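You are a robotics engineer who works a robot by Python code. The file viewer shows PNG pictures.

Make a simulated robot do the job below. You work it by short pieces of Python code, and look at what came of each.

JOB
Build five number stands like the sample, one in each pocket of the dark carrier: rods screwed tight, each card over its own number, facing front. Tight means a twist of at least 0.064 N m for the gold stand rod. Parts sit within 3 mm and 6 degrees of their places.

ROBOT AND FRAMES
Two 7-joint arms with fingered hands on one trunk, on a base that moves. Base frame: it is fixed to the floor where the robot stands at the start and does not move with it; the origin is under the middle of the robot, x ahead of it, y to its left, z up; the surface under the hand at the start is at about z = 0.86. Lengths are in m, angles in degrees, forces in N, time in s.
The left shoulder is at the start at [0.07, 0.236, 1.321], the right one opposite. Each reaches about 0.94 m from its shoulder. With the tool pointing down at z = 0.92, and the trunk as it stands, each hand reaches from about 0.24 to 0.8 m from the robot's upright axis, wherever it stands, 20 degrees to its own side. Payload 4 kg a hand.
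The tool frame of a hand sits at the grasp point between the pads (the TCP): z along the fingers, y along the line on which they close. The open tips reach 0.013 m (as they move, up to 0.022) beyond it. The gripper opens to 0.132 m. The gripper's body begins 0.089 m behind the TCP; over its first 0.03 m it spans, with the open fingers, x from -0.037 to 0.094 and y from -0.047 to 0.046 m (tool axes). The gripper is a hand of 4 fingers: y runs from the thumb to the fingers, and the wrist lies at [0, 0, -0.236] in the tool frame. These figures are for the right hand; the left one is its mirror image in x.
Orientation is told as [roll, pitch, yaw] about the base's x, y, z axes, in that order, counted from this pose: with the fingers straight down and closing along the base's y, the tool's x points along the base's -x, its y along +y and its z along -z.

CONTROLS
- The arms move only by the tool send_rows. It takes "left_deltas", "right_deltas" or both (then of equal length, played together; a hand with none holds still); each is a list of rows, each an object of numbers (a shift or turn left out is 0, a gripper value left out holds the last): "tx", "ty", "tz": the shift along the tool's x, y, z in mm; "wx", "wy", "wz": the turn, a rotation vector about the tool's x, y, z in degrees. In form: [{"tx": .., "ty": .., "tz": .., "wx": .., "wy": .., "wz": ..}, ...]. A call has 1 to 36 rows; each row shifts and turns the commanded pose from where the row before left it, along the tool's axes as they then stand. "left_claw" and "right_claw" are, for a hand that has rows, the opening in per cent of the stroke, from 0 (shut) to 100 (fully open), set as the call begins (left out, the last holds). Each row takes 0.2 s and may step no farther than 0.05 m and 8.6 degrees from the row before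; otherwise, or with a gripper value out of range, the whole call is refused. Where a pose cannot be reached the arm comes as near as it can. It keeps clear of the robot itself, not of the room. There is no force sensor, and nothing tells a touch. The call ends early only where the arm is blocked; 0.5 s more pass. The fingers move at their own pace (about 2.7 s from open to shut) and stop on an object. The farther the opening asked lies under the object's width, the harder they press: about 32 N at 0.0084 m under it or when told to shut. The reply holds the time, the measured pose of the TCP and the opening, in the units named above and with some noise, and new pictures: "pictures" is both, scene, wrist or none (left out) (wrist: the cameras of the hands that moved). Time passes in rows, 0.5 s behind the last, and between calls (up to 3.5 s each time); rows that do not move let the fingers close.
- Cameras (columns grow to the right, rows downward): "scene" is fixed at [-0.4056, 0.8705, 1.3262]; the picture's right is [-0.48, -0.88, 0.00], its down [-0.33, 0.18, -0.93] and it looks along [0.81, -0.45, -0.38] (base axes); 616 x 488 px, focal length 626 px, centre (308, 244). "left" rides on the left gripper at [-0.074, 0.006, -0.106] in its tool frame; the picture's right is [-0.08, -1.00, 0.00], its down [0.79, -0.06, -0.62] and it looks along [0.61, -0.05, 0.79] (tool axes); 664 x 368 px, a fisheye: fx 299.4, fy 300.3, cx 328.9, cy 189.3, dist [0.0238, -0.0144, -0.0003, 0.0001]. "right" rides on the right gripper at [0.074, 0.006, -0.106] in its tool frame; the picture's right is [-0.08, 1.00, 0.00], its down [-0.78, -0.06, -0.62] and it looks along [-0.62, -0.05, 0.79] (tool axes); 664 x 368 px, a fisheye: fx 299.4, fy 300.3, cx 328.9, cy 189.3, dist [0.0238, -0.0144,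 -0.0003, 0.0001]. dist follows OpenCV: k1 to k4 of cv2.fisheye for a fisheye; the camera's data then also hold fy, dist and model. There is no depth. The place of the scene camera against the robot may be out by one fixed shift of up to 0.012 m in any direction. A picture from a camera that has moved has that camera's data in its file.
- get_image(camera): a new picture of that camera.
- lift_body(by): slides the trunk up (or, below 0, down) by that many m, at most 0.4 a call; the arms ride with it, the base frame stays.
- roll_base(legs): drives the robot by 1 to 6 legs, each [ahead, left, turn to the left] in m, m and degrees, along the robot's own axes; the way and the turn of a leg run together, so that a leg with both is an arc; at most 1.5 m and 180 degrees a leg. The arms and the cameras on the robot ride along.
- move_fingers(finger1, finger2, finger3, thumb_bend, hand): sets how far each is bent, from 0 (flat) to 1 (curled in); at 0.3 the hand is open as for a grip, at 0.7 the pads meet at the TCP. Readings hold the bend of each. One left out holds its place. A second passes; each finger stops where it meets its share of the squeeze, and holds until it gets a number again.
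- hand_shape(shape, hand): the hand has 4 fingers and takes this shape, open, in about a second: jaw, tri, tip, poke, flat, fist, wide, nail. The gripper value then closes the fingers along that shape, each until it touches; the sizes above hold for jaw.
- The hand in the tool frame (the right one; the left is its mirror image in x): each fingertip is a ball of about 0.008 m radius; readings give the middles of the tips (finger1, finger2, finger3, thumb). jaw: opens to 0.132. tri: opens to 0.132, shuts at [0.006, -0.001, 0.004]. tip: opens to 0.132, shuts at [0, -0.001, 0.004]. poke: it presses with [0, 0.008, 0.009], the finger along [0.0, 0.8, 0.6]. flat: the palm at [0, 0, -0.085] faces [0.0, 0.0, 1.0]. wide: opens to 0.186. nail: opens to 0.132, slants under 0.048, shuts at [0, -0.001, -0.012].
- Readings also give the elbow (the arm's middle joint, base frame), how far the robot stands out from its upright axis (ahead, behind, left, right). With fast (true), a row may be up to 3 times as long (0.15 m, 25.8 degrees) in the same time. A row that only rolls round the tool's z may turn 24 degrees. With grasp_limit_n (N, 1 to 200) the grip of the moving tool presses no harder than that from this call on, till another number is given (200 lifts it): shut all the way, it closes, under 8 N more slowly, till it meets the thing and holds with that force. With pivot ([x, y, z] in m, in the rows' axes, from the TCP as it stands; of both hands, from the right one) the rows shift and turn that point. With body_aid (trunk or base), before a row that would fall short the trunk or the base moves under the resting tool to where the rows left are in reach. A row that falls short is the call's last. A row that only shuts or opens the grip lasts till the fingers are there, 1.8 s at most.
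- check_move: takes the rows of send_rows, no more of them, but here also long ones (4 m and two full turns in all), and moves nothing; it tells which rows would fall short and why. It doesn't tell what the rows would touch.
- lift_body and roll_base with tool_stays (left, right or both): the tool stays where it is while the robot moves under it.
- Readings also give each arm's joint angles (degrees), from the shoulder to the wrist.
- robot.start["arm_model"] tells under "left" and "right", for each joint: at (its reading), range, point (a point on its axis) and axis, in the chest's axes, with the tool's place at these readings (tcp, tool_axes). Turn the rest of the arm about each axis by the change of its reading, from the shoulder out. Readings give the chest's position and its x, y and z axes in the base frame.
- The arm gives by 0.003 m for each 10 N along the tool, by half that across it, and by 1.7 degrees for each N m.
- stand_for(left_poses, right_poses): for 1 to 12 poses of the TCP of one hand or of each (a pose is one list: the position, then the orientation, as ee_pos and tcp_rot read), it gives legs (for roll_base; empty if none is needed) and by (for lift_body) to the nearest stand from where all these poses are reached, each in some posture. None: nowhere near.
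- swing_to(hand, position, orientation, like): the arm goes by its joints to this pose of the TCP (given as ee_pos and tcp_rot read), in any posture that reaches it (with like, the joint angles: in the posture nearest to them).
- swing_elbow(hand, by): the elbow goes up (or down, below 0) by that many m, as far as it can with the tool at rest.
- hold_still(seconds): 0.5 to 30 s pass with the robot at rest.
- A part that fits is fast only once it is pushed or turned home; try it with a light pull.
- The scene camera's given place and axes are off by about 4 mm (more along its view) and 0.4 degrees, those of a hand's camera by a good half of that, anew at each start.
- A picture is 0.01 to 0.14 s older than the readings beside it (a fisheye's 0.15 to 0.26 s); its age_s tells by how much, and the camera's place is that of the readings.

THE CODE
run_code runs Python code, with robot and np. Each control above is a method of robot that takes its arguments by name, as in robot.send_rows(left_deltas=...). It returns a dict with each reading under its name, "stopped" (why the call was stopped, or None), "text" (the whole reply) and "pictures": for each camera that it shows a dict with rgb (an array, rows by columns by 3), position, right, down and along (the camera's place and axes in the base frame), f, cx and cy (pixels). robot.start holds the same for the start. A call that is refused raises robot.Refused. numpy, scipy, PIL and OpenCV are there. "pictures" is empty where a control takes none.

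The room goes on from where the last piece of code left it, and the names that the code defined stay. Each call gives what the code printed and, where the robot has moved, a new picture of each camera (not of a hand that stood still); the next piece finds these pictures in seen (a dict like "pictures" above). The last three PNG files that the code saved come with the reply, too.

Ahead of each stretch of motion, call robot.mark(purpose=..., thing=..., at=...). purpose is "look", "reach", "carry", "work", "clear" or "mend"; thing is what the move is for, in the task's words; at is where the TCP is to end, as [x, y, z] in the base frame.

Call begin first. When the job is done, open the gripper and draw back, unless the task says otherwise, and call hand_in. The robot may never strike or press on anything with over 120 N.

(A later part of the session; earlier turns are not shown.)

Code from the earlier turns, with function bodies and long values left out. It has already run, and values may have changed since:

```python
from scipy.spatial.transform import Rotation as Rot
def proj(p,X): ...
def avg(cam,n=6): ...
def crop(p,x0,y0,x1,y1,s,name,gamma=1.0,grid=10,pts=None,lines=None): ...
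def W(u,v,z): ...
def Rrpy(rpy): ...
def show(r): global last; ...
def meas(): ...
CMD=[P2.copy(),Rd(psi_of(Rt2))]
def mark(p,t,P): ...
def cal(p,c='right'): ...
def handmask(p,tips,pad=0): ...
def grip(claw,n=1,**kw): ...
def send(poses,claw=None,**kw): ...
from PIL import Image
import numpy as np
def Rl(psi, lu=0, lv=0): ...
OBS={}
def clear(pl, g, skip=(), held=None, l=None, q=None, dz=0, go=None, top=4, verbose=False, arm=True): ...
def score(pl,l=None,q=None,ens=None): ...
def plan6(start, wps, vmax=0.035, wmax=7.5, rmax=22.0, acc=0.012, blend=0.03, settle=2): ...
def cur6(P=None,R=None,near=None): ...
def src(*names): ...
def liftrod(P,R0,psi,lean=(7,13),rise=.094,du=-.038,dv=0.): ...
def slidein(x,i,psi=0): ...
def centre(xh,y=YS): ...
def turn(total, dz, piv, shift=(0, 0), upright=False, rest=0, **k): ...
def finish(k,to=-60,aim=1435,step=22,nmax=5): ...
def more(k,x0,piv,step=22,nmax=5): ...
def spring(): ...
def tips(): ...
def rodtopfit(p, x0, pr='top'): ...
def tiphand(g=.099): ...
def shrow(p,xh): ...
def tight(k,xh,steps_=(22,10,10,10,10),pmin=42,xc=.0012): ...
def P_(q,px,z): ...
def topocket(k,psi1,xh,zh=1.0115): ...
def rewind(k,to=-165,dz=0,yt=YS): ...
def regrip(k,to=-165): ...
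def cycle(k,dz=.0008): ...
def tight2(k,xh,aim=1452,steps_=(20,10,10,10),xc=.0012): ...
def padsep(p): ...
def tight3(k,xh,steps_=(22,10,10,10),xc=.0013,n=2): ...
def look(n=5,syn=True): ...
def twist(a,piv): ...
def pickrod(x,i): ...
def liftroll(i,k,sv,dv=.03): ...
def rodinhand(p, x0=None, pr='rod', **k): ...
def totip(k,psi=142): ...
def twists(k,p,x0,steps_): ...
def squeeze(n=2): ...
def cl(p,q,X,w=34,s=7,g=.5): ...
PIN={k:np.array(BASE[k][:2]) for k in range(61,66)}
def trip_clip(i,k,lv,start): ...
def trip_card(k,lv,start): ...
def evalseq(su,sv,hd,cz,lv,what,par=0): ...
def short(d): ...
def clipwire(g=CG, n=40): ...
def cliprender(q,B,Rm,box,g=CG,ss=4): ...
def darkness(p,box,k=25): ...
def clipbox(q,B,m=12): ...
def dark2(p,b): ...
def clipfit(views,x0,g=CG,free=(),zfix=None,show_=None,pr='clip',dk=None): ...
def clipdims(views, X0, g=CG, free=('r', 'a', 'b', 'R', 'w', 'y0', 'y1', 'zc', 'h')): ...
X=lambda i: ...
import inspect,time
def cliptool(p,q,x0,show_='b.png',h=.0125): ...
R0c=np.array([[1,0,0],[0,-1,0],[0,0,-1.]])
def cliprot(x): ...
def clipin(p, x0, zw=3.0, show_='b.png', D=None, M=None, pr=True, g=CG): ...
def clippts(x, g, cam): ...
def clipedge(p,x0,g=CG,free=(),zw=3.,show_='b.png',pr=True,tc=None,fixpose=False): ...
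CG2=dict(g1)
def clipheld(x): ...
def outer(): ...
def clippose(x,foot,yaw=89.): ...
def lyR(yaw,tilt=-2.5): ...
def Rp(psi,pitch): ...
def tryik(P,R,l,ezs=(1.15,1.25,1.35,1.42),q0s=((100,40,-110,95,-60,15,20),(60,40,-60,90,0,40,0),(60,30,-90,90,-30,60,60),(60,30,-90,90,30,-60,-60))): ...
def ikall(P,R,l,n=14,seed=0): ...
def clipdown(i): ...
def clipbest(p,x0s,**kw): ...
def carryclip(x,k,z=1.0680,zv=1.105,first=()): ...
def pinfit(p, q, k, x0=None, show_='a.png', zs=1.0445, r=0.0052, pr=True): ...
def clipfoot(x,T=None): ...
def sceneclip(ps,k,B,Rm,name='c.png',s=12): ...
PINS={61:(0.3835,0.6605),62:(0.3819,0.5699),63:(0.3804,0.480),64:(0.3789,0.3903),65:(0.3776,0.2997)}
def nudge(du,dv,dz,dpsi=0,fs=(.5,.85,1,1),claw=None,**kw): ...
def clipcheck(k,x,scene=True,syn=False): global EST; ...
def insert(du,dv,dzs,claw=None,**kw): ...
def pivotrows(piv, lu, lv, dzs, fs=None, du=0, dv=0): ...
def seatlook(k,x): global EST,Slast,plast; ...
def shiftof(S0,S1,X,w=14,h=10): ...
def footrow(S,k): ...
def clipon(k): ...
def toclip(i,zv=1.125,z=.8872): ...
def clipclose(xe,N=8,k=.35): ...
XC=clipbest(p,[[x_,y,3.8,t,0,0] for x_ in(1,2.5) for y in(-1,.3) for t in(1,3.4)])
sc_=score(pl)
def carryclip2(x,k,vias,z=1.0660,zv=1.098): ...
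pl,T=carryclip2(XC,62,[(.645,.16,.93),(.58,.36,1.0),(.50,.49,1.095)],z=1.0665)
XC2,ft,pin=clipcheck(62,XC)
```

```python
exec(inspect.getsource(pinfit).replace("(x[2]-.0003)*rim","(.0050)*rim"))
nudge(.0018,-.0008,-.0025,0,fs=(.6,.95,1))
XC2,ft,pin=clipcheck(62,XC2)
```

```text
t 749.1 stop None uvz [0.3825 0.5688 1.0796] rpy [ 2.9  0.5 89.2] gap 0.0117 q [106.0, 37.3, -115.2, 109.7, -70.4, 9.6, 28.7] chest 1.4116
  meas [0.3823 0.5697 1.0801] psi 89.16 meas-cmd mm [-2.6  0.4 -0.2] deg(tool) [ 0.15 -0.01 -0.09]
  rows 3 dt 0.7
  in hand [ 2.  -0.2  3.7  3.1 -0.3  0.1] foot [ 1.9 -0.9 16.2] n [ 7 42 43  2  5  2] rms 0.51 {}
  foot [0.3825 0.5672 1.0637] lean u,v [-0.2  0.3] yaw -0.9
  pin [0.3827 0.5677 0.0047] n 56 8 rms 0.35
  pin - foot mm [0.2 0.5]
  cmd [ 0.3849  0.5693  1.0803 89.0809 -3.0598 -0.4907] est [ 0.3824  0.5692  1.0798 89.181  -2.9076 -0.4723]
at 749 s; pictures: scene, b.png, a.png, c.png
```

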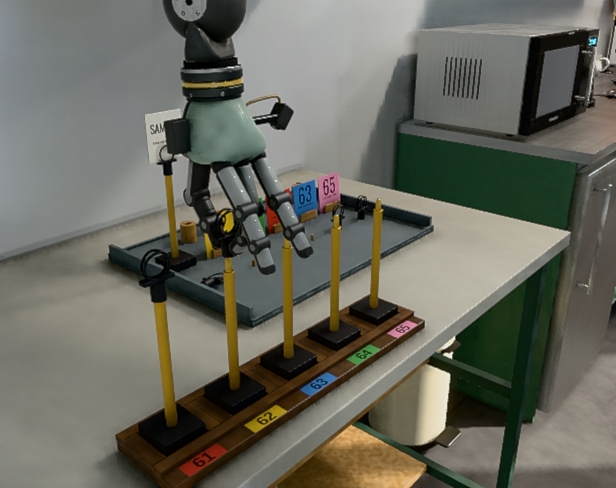

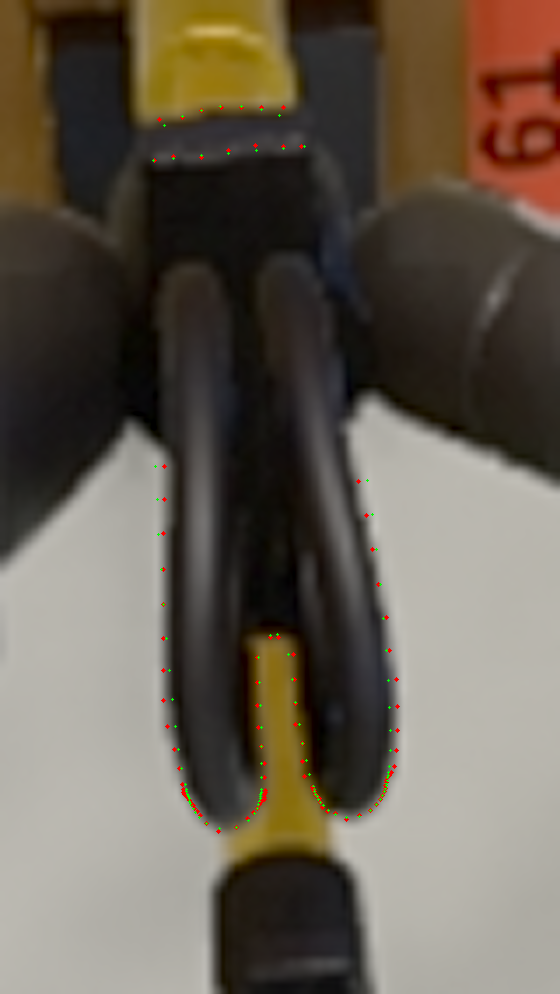

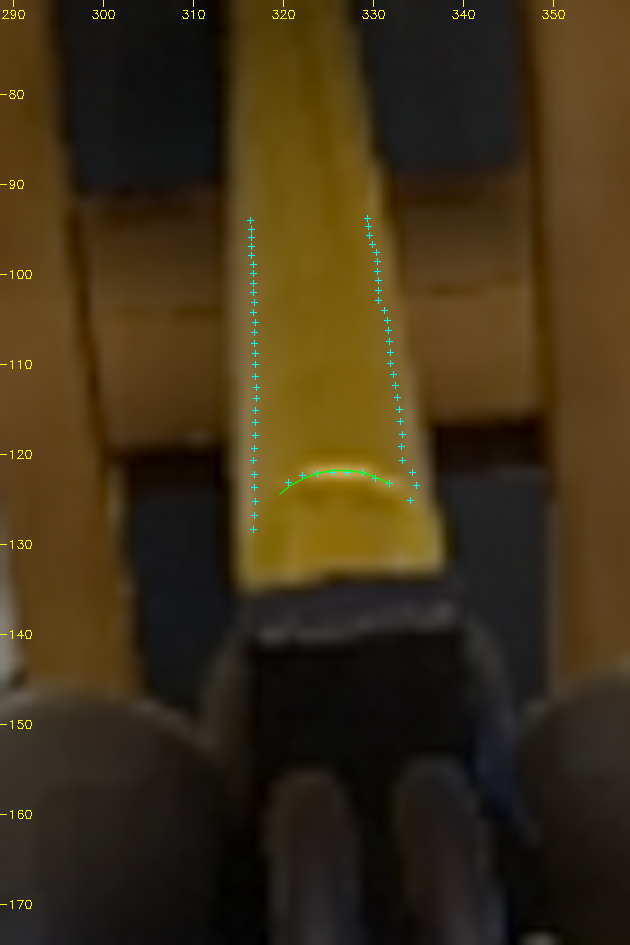

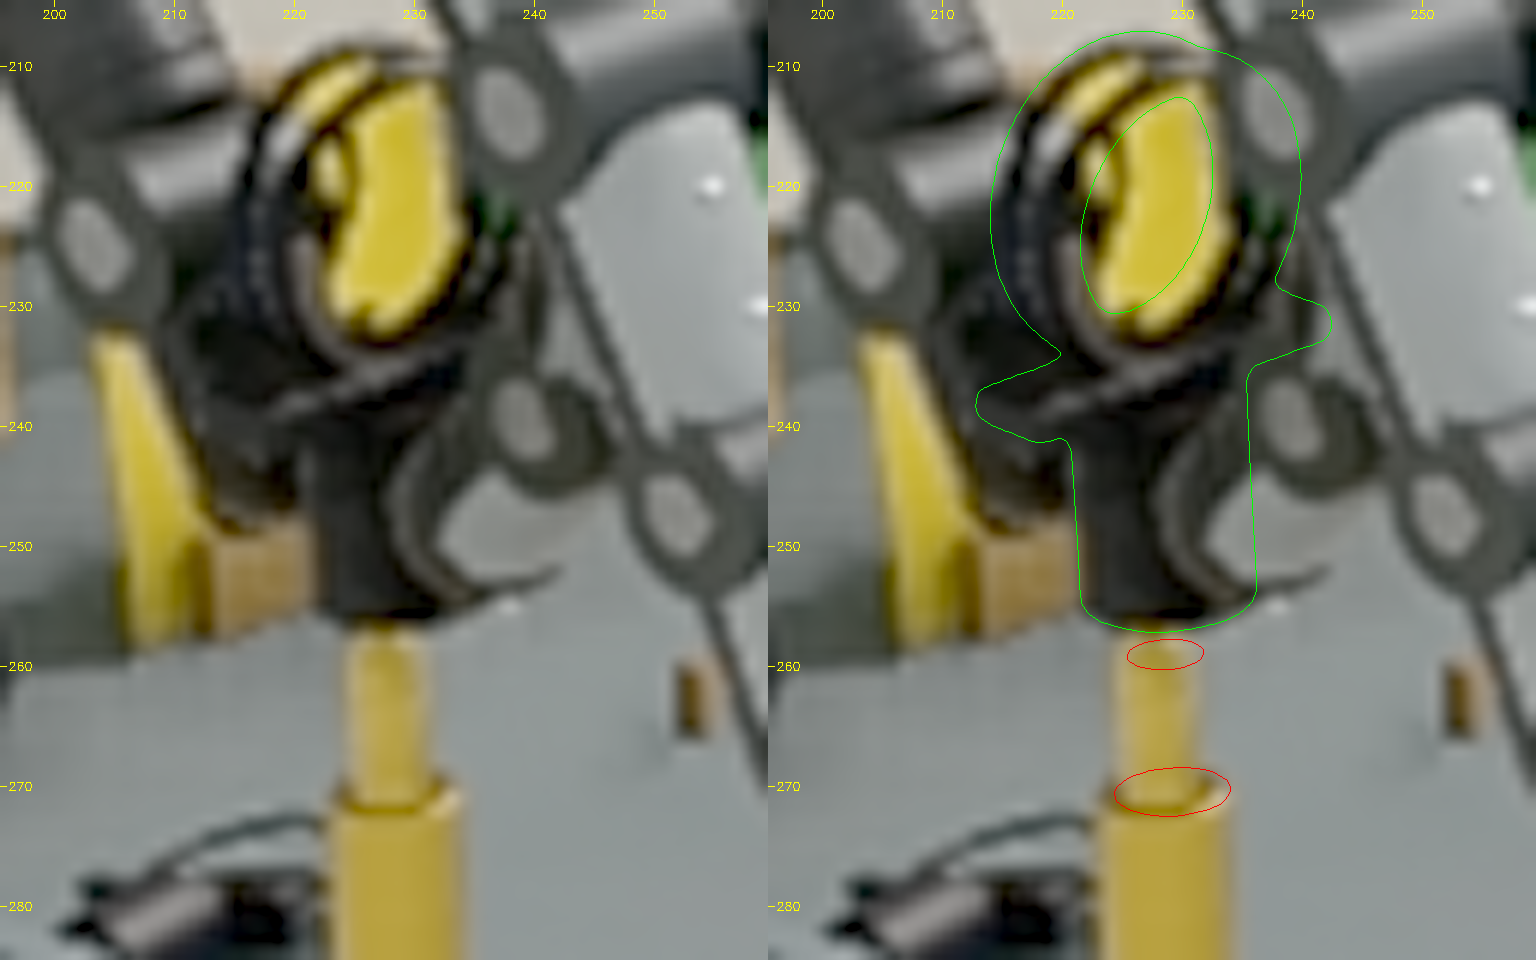

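```python
insert(.0002,.0005,[.001,.003,.006,.009,.012,.014,.015]);tips()
XC3=seatlook(62,XC2);S_h=Slast;print('foot row',footrow(S_h,62))
grip(22,n=1);tips()
XC4=seatlook(62,XC3+[0,0,2,0,0,0]);S_i=Slast;print('foot row',footrow(S_i,62))
c=proj(cal(S_i,'scene'),W(*PINS[62],1.055));Image.fromarray(np.hstack([crop(S,c[0]-20,c[1]-30,c[0]+20,c[1]+25,14,None,gamma=.55) for S in(S_h,S_i)])).save('a.png')
```

```text
t 750.8 stop None uvz [0.3835 0.567  1.0651] rpy [ 2.9  0.5 89.1] gap 0.0117 q [104.3, 37.1, -115.7, 109.1, -69.3, 8.0, 28.3] chest 1.4116
  meas [0.383  0.5689 1.0643] psi 89.13 meas-cmd mm [-2.1 -0.9 -0.9] deg(tool) [ 0.24  0.01 -0.06]
  rows 7 dt 1.7
  tips [[23.2, 89.6, -2.1], [0.2, 13.0, 4.1], [-23.0, 83.3, 2.0], [-0.1, -15.4, 3.1]] [0.14, 0.67, 0.21, 0.66] tip 0.0117
  in hand [ 3.  -0.2  3.7  3.1 -1.8  0.1] foot [ 2.6 -0.9 16.2] n [ 6 40 42  0  5  2] rms 0.54 {}
  foot [0.3833 0.5652 1.0485] lean u,v [-0.3 -1.2] yaw -1.0
  cmd [ 0.3851  0.5698  1.0653 89.0809 -3.0598 -0.4907] est [ 0.3833  0.5679  1.0647 89.1158 -2.8631 -0.4787]
foot row 0.35
t 752.5 stop None uvz [0.3837 0.5668 1.0652] rpy [ 2.9  0.5 89.1] gap 0.0272 q [104.4, 37.1, -115.7, 109.1, -69.3, 8.0, 28.3] chest 1.4116
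  meas [0.3832 0.5687 1.0643] psi 89.12 meas-cmd mm [-2.  -1.1 -0.9] deg(tool) [ 0.25  0.01 -0.05]
  rows 1 dt 1.7
  tips [[22.7, 101.3, -12.2], [-0.5, 21.7, 6.1], [-22.2, 100.1, -10.9], [0.0, -23.9, 3.8]] [0.02, 0.61, 0.02, 0.61] tip 0.0272
  in hand [ 0.2 -0.4  6.   2.7 -1.  -0.5] foot [-0.  -1.  18.5] n [ 9 42 42  2  5  2] rms 0.5 {}
  foot [0.3835 0.5677 1.0462] lean u,v [ 0.1 -0.5] yaw -0.4
  cmd [ 0.3851  0.5698  1.0653 89.0809 -3.0598 -0.4907] est [ 0.3834  0.5678  1.0648 89.1109 -2.8596 -0.4804]
foot row 2.7
at 753 s; pictures: scene, right, b.png, c.png, a.png
```

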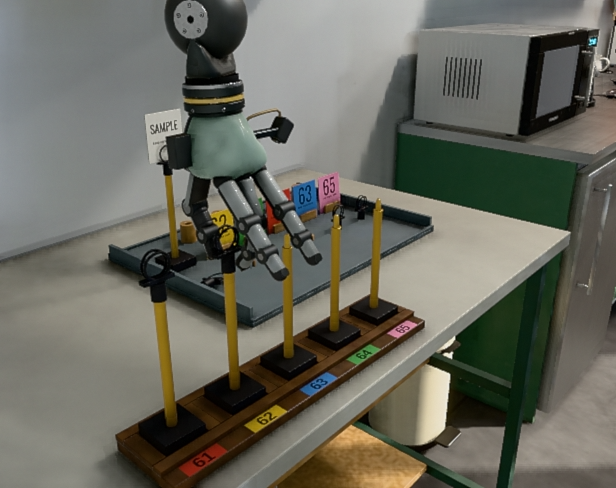

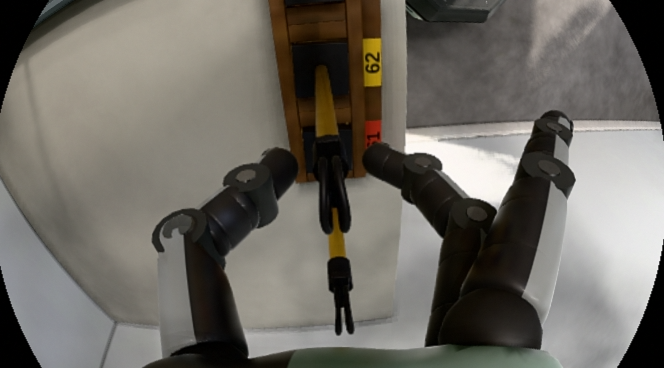

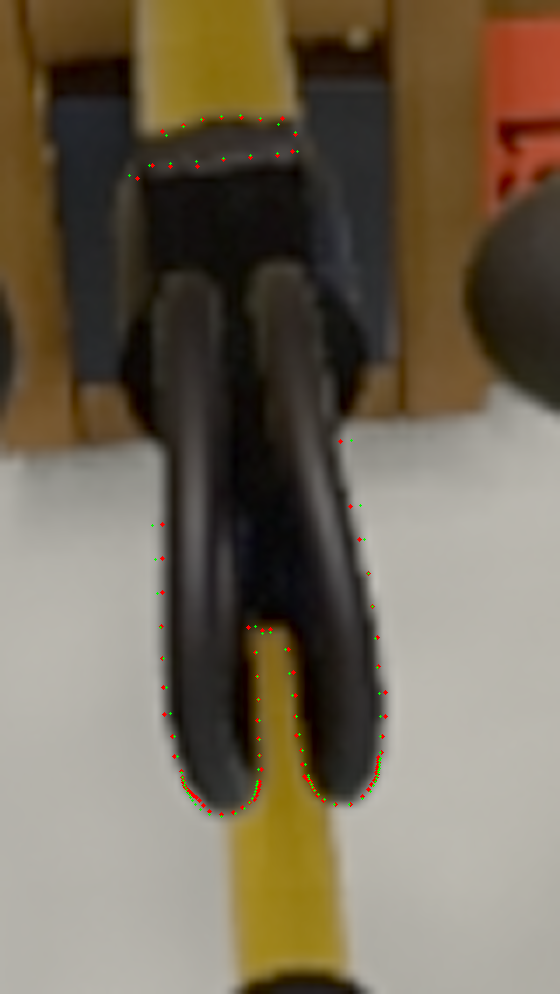

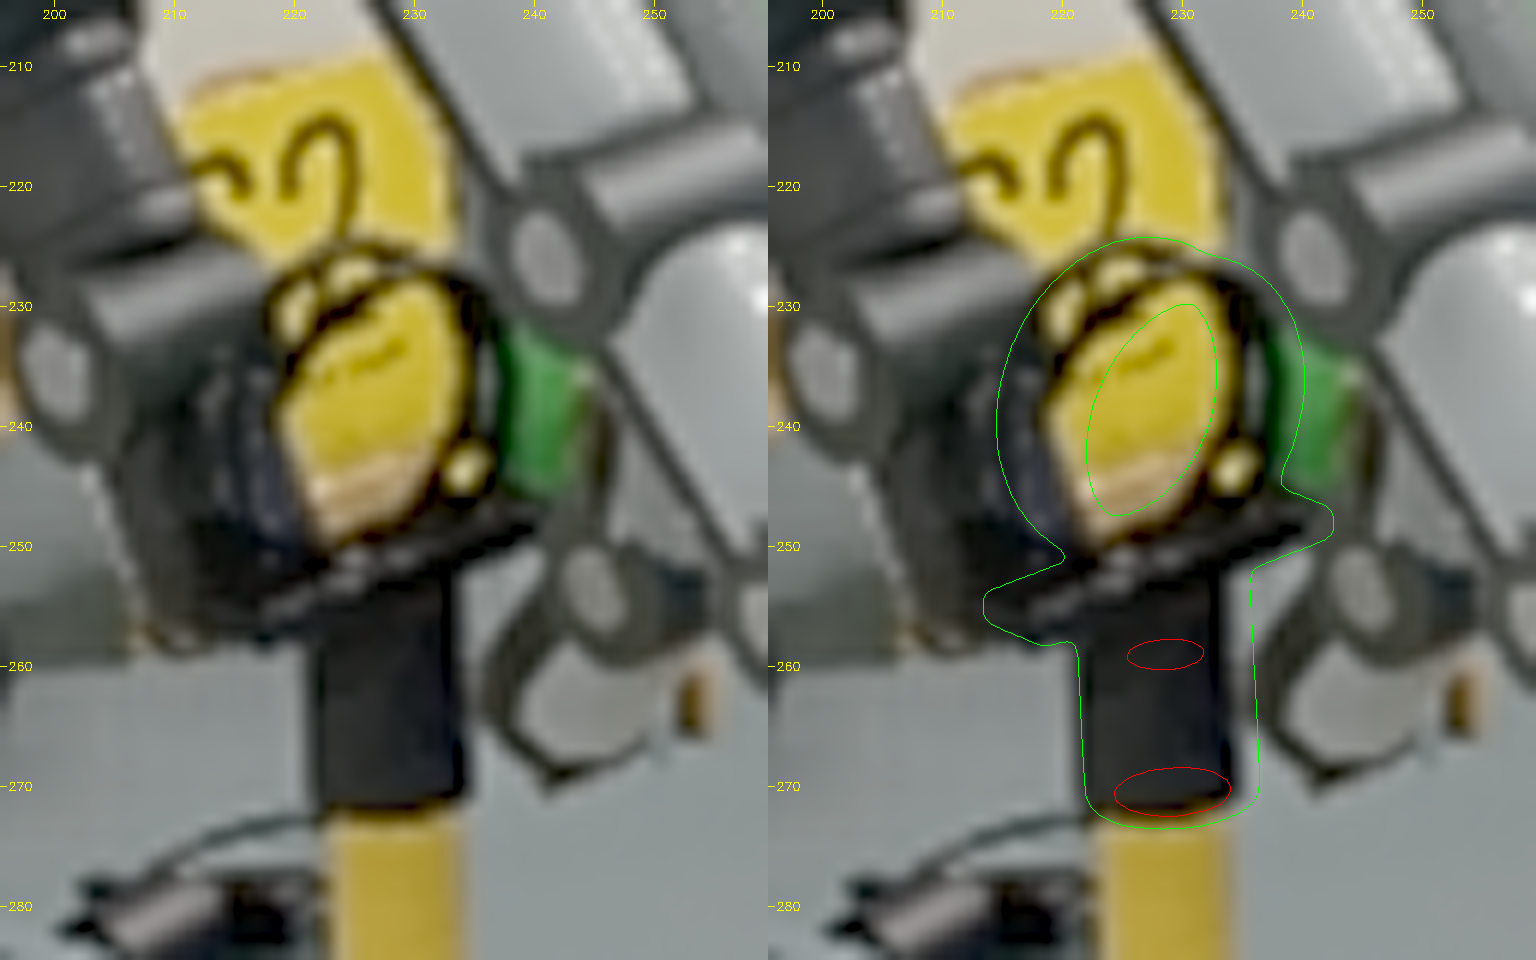

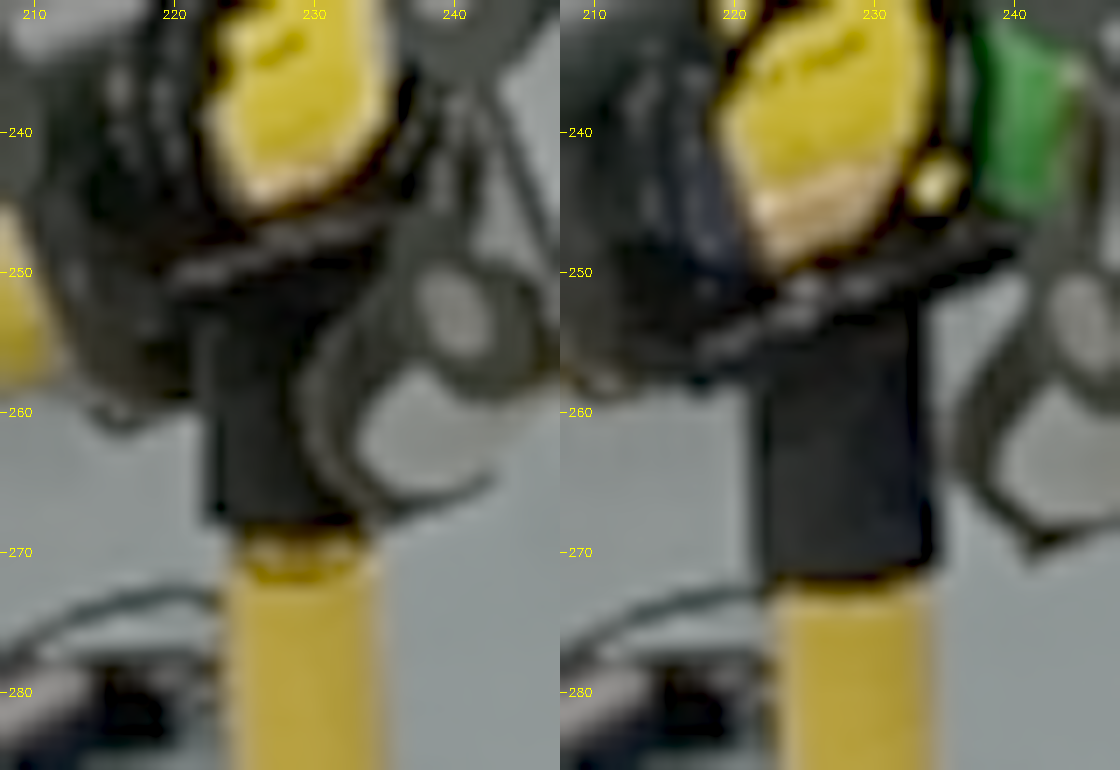

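```python
mark('work','clip',CMD[0]+[0,0,.004])
send(pivotrows(np.array([0,0,.004]),2.0,.5,[-.004,-.010,-.0135,-.0145],[.3,.7,.95,1],dv=.0006))
grip(0,n=1,grasp_limit_n=25);tips()
def seatlook2(k,x):
    global EST,plast,Slast
    p=avg('right',8);handmask(p,last['right_fingertips']);Pm,Rm_=meas();EST=((Pm+np.array(last['right_ee_pos']))/2,Rot.from_matrix([Rm_,Rrpy(last['right_tcp_rot'])]).mean().as_matrix())
    plast=p;Slast=avg('scene',10);sceneclip(Slast,k,W(*PINS[k],1.0445),Rl(89)@R0c);crop(p,270,80,390,240,6,'b.png',gamma=.6)
    print('  cmd',np.round(cur6(),4),'est',np.round(cur6(*EST),4),'foot row',footrow(Slast,k),'base',shiftof(S_i,Slast,W(*PINS[k],.897),14,10))
seatlook2(62,None)
```

```text
t 753.6 stop None uvz [0.3829 0.5696 1.0781] rpy [ 0.8  0.  89.2] gap 0.0273 q [105.9, 36.9, -115.0, 110.8, -70.8, 7.1, 30.1] chest 1.4116
  meas [0.384  0.5699 1.0791] psi 89.03 meas-cmd mm [-1.  -0.5 -0.7] deg(tool) [ 0.22 -0.08  0.06]
  rows 4 dt 1.1
t 755.3 stop None uvz [0.3836 0.5699 1.0802] rpy [ 0.9 -0.  89.2] gap 0.0007 q [106.0, 36.9, -114.9, 110.8, -70.9, 7.3, 30.1] chest 1.4116
  meas [0.3827 0.5704 1.08  ] psi 89.12 meas-cmd mm [-2.3 -0.   0.2] deg(tool) [ 0.28  0.01 -0.04]
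  rows 1 dt 1.7
  tips [[22.5, 99.0, -8.8], [-0.1, 5.1, 4.6], [-23.8, 96.0, -8.0], [0.2, -9.0, 2.9]] [0.05, 0.71, 0.07, 0.69] tip 0.0007
  cmd [ 0.385   0.5704  1.0798 89.0857 -1.0598  0.0092] est [ 0.3831  0.5701  1.0801 89.1618 -0.8377  0.0055] foot row 2.0 base (array([-0.09, -0.05], dtype=float32), 0.994)
at 755 s; pictures: scene, right, c.png, b.png
```

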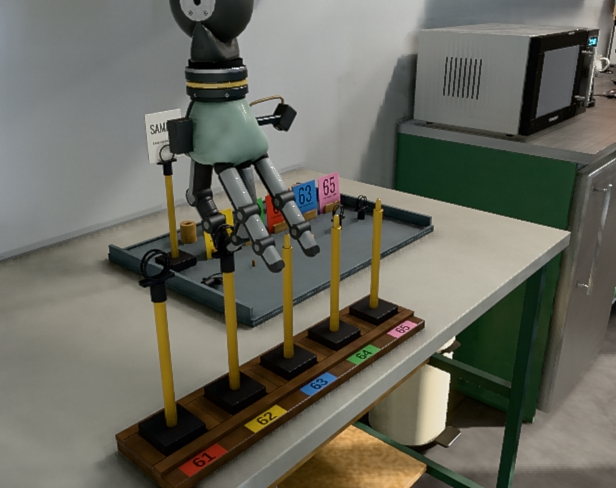

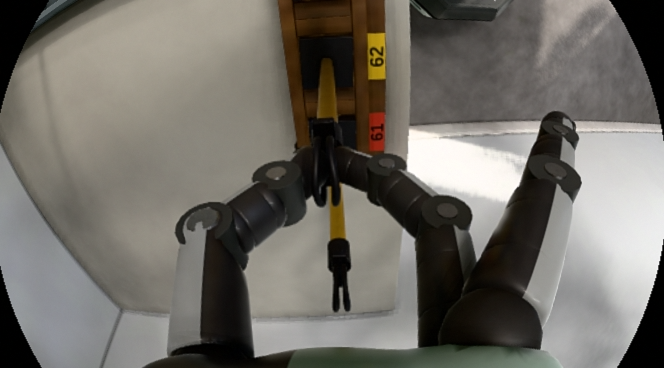

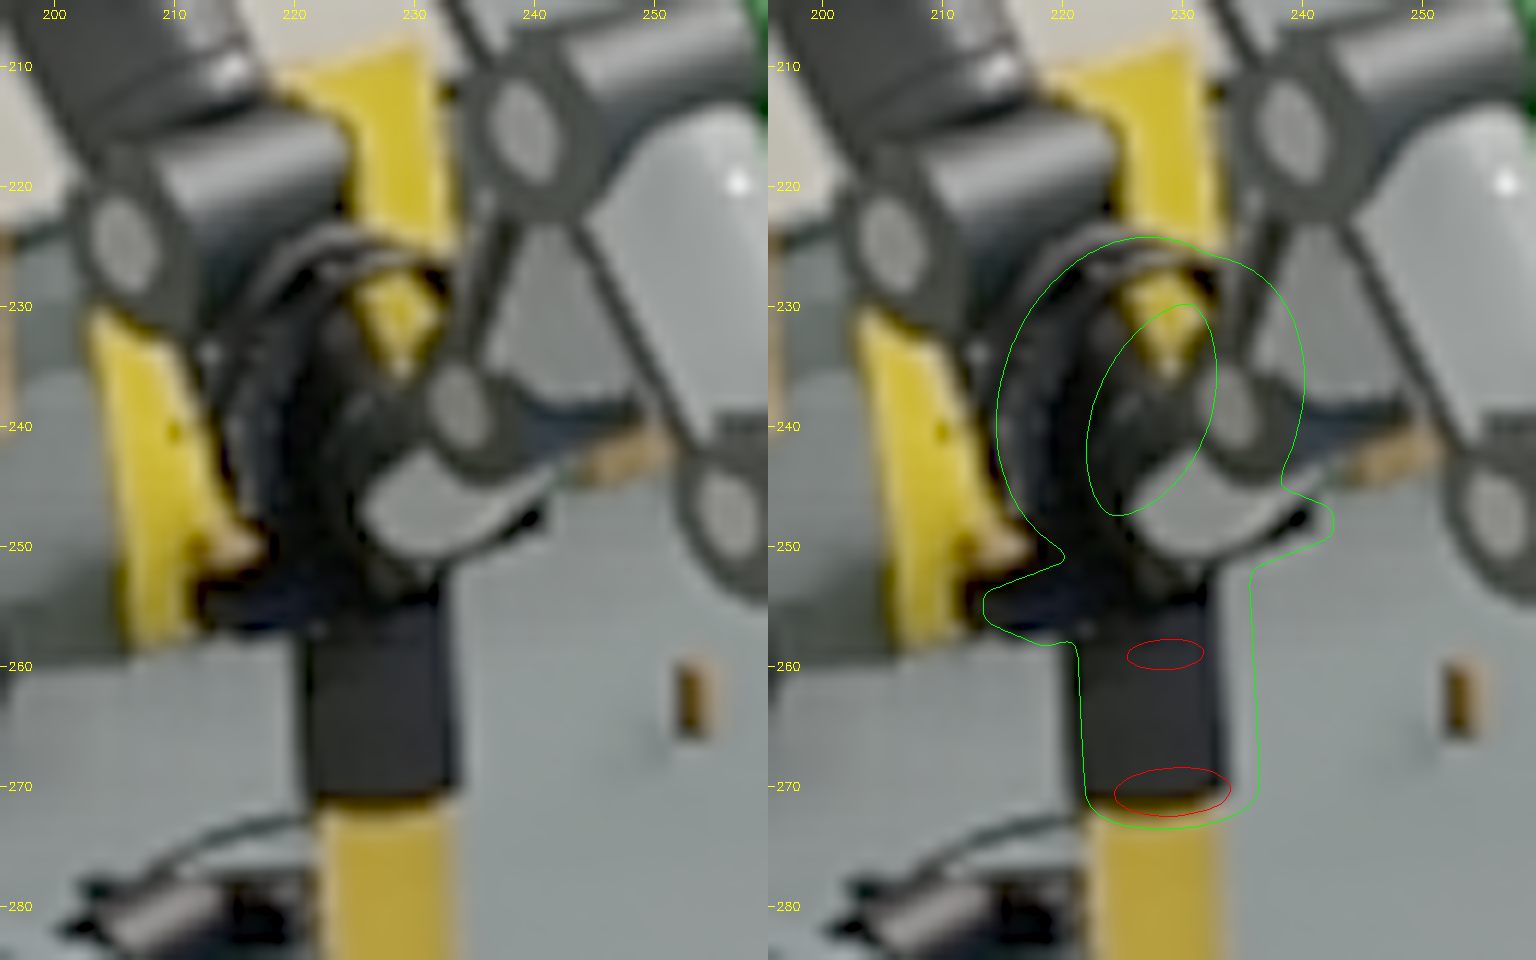

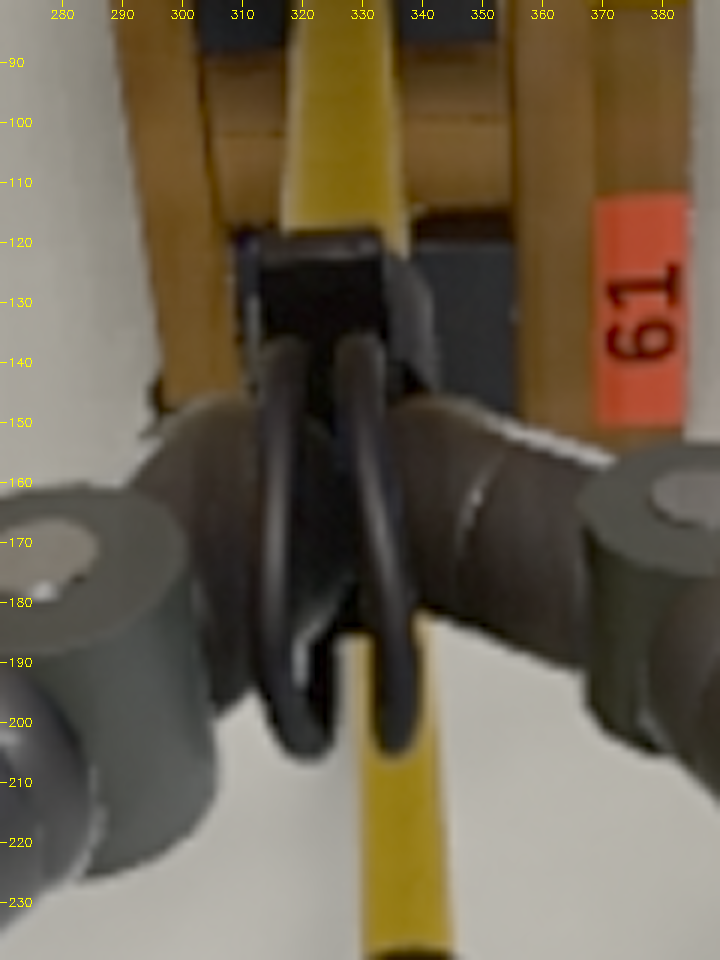

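```python
insert(-.001,0,[.002,.005,.008,.011,.0135,.0145],claw=0,grasp_limit_n=200);tips();seatlook2(62,None)
```

```text
t 757.0 stop None uvz [0.3815 0.5702 1.079 ] rpy [ 0.6 -0.4 89.2] gap 0.0039 q [105.4, 36.7, -114.8, 110.3, -70.6, 6.7, 29.9] chest 1.4108
  meas [0.3814 0.5706 1.0783] psi 89.09 meas-cmd mm [-2.6  0.2 13.1] deg(tool) [ 0.39 -0.47 -0.01]
  rows 6 dt 1.7
  tips [[22.8, 86.8, -0.5], [0.5, 4.9, 3.2], [-22.9, 94.5, -4.6], [-0.1, -6.5, 1.5]] [0.17, 0.72, 0.09, 0.69] tip 0.0039
  cmd [ 0.384   0.5704  1.0653 89.0857 -1.0598  0.0092] est [ 0.3815  0.5704  1.0787 89.1457 -0.6271  0.4411] foot row 2.7 base (array([-0.08, -0.03], dtype=float32), 0.997)
at 757 s; pictures: scene, right, c.png, b.png
```

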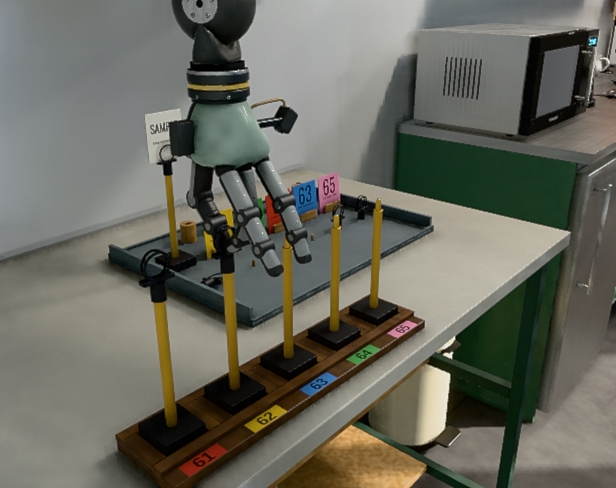

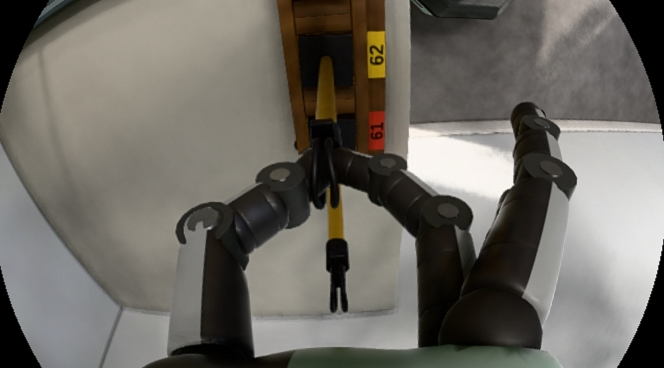

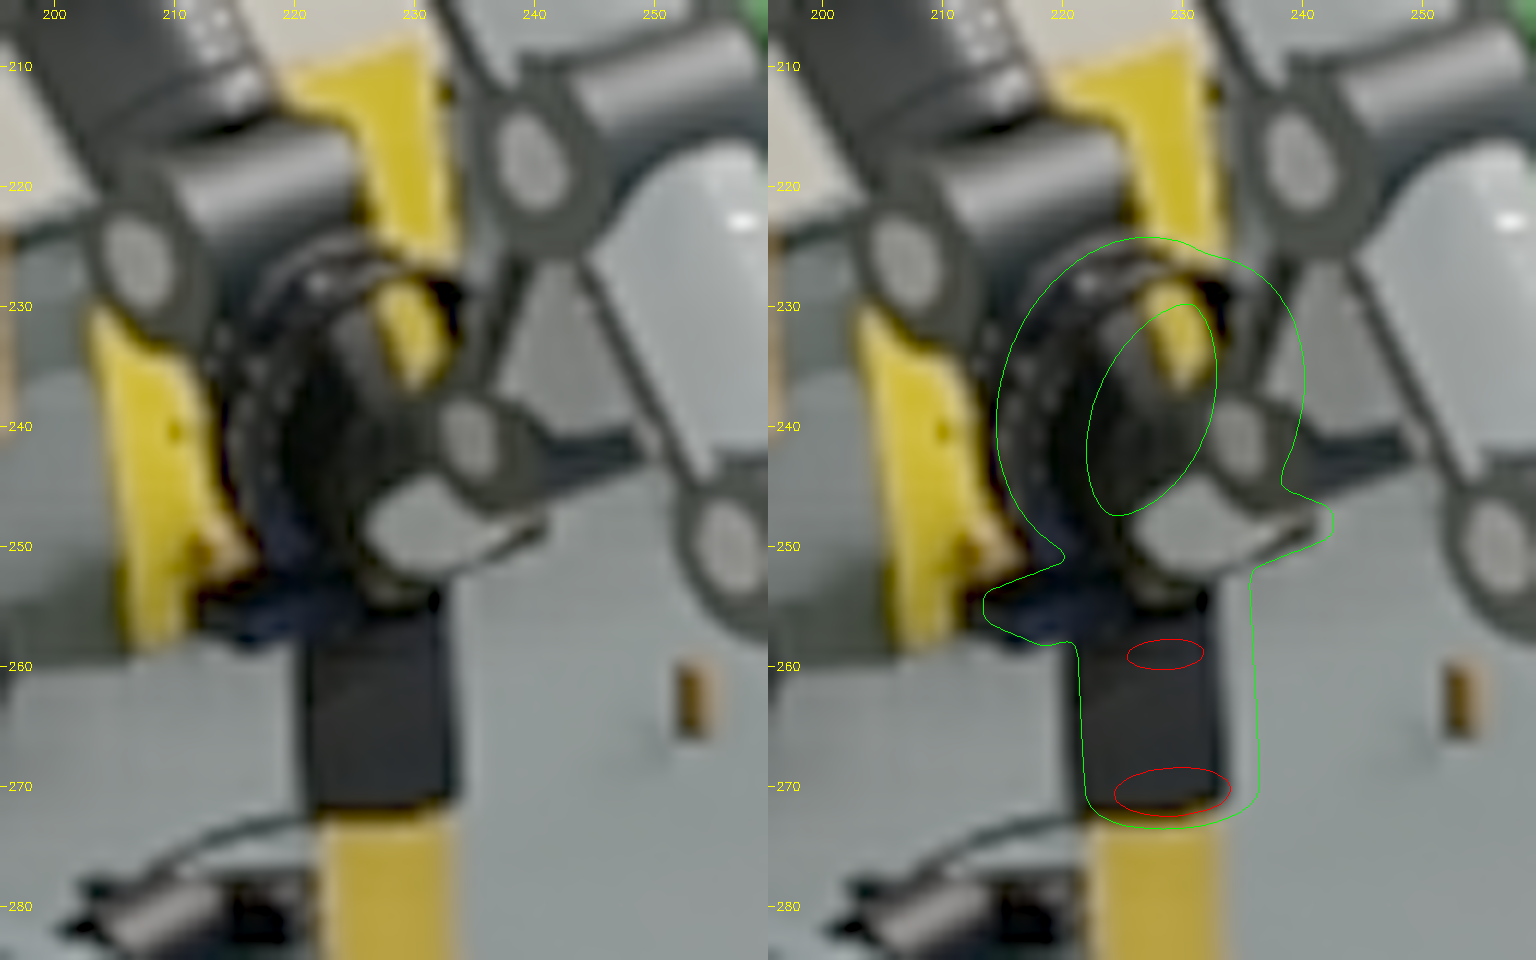

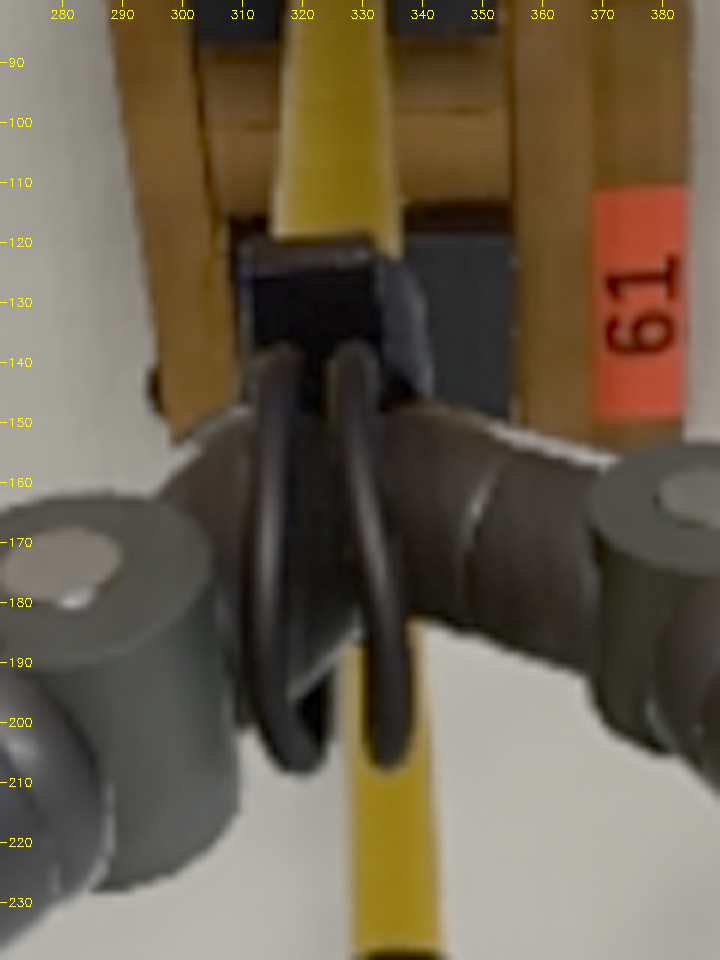

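```python
insert(.0007,0,[-.004,-.009,-.014,-.019,-.023,-.026,-.028,-.0285],claw=0,grasp_limit_n=8);tips();seatlook2(62,None)
```

```text
t 759.1 stop None uvz [0.3818 0.5701 1.094 ] rpy [ 0.9 -0.  89.2] gap 0.0017 q [107.0, 37.4, -113.7, 111.3, -72.4, 8.5, 30.3] chest 1.4105
  meas [0.3828 0.5709 1.0924] psi 89.07 meas-cmd mm [-1.9  0.5 -1.4] deg(tool) [0.19 0.02 0.02]
  rows 8 dt 2.1
  tips [[23.3, 88.8, -1.6], [0.4, 3.9, 4.0], [-23.1, 89.0, -1.4], [0.6, -9.3, 2.1]] [0.15, 0.72, 0.15, 0.69] tip 0.0017
  cmd [ 0.3847  0.5704  1.0938 89.0857 -1.0598  0.0092] est [ 0.3823  0.5705  1.0932 89.1349 -0.8832 -0.    ] foot row -3.2 base (array([-0.03, -0.01], dtype=float32), 0.999)
at 759 s; pictures: scene, right, c.png, b.png
```

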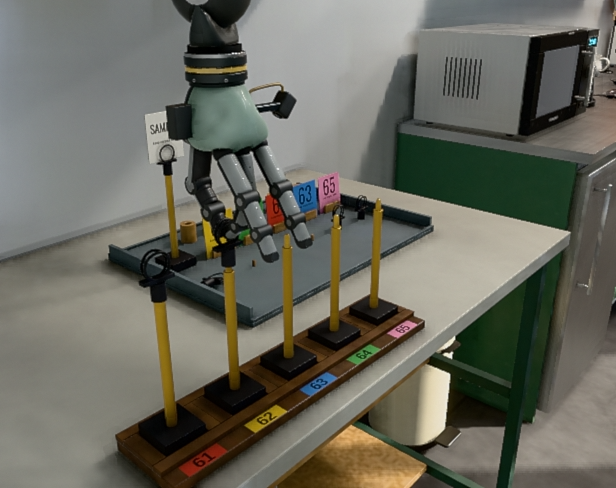

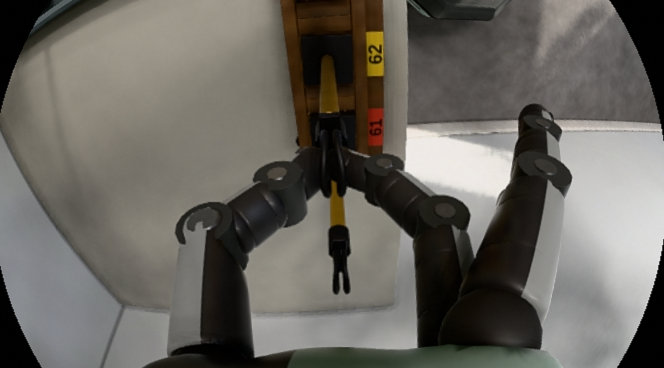

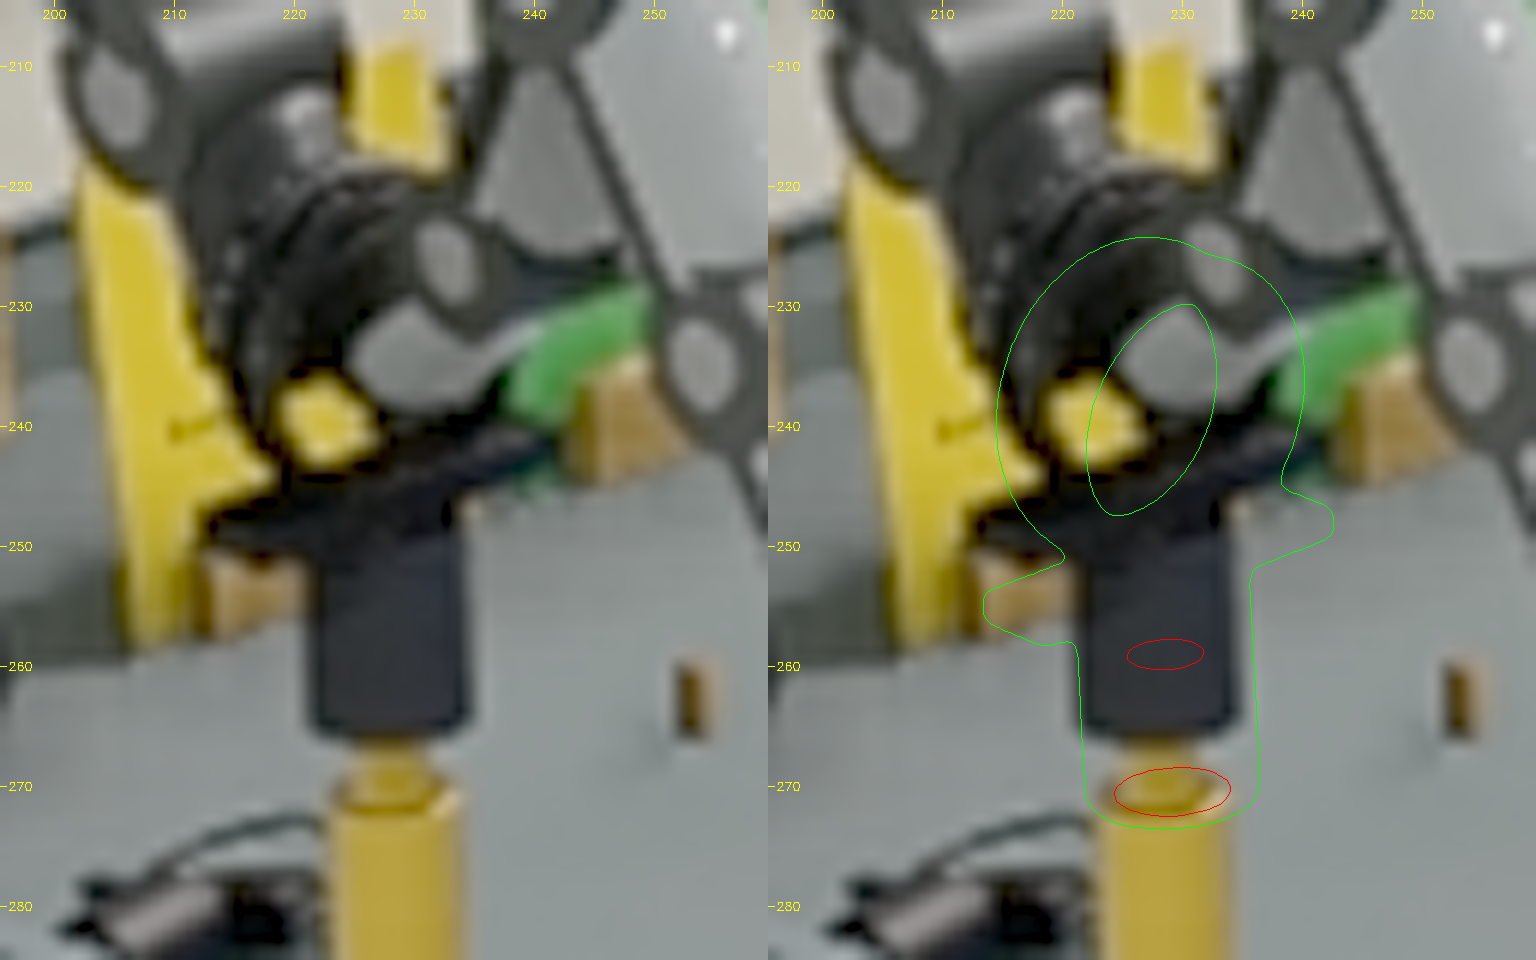

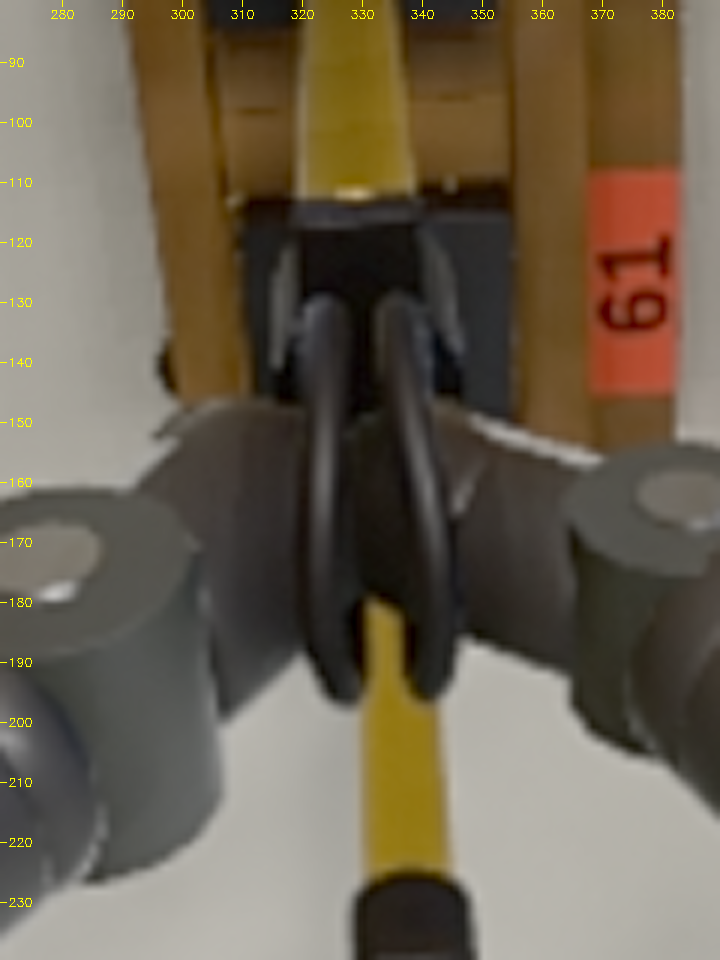

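```python
mark('clear','clip',CMD[0]-[0,0,.009])
insert(0,0,[.003,.007,.009]);grip(24,n=1);tips()
p,q=look();x=clipfit([(p,q)],[*PIN[62],1.0452,-1],zfix=True,g=CG2,show_='a.png');pK62,qK62=p,q
seatlook2(62,None)
```

```text
t 760.2 stop None uvz [0.3827 0.5696 1.0839] rpy [ 0.9 -0.  89.2] gap 0.0017 q [106.0, 37.2, -114.0, 111.0, -71.8, 7.6, 30.1] chest 1.4105
  meas [0.3836 0.5706 1.0856] psi 89.08 meas-cmd mm [-1.1  0.3  0.8] deg(tool) [0.17 0.04 0.01]
  rows 3 dt 1.1
t 761.2 stop None uvz [0.3828 0.5696 1.084 ] rpy [ 0.9 -0.  89.2] gap 0.0314 q [106.0, 37.2, -114.0, 111.0, -71.8, 7.6, 30.1] chest 1.4105
  meas [0.3836 0.5707 1.0858] psi 89.06 meas-cmd mm [-1.1  0.3  1. ] deg(tool) [0.17 0.02 0.02]
  rows 1 dt 1.0
  tips [[23.0, 102.1, -11.8], [0.2, 24.5, 4.7], [-24.0, 98.8, -8.8], [-0.3, -25.1, 2.7]] [0.02, 0.61, 0.04, 0.6] tip 0.0314
clip [0.3834 0.5696 1.0452 5.7454] {} rms 0.301
  cmd [ 0.3842  0.5703  1.0848 89.0996 -1.0097  0.0061] est [ 0.3832  0.5701  1.0849 89.1319 -0.8929 -0.001 ] foot row 2.75 base (array([-0.03, -0.02], dtype=float32), 0.999)
at 761 s; pictures: scene, right, a.png, c.png, b.png
```

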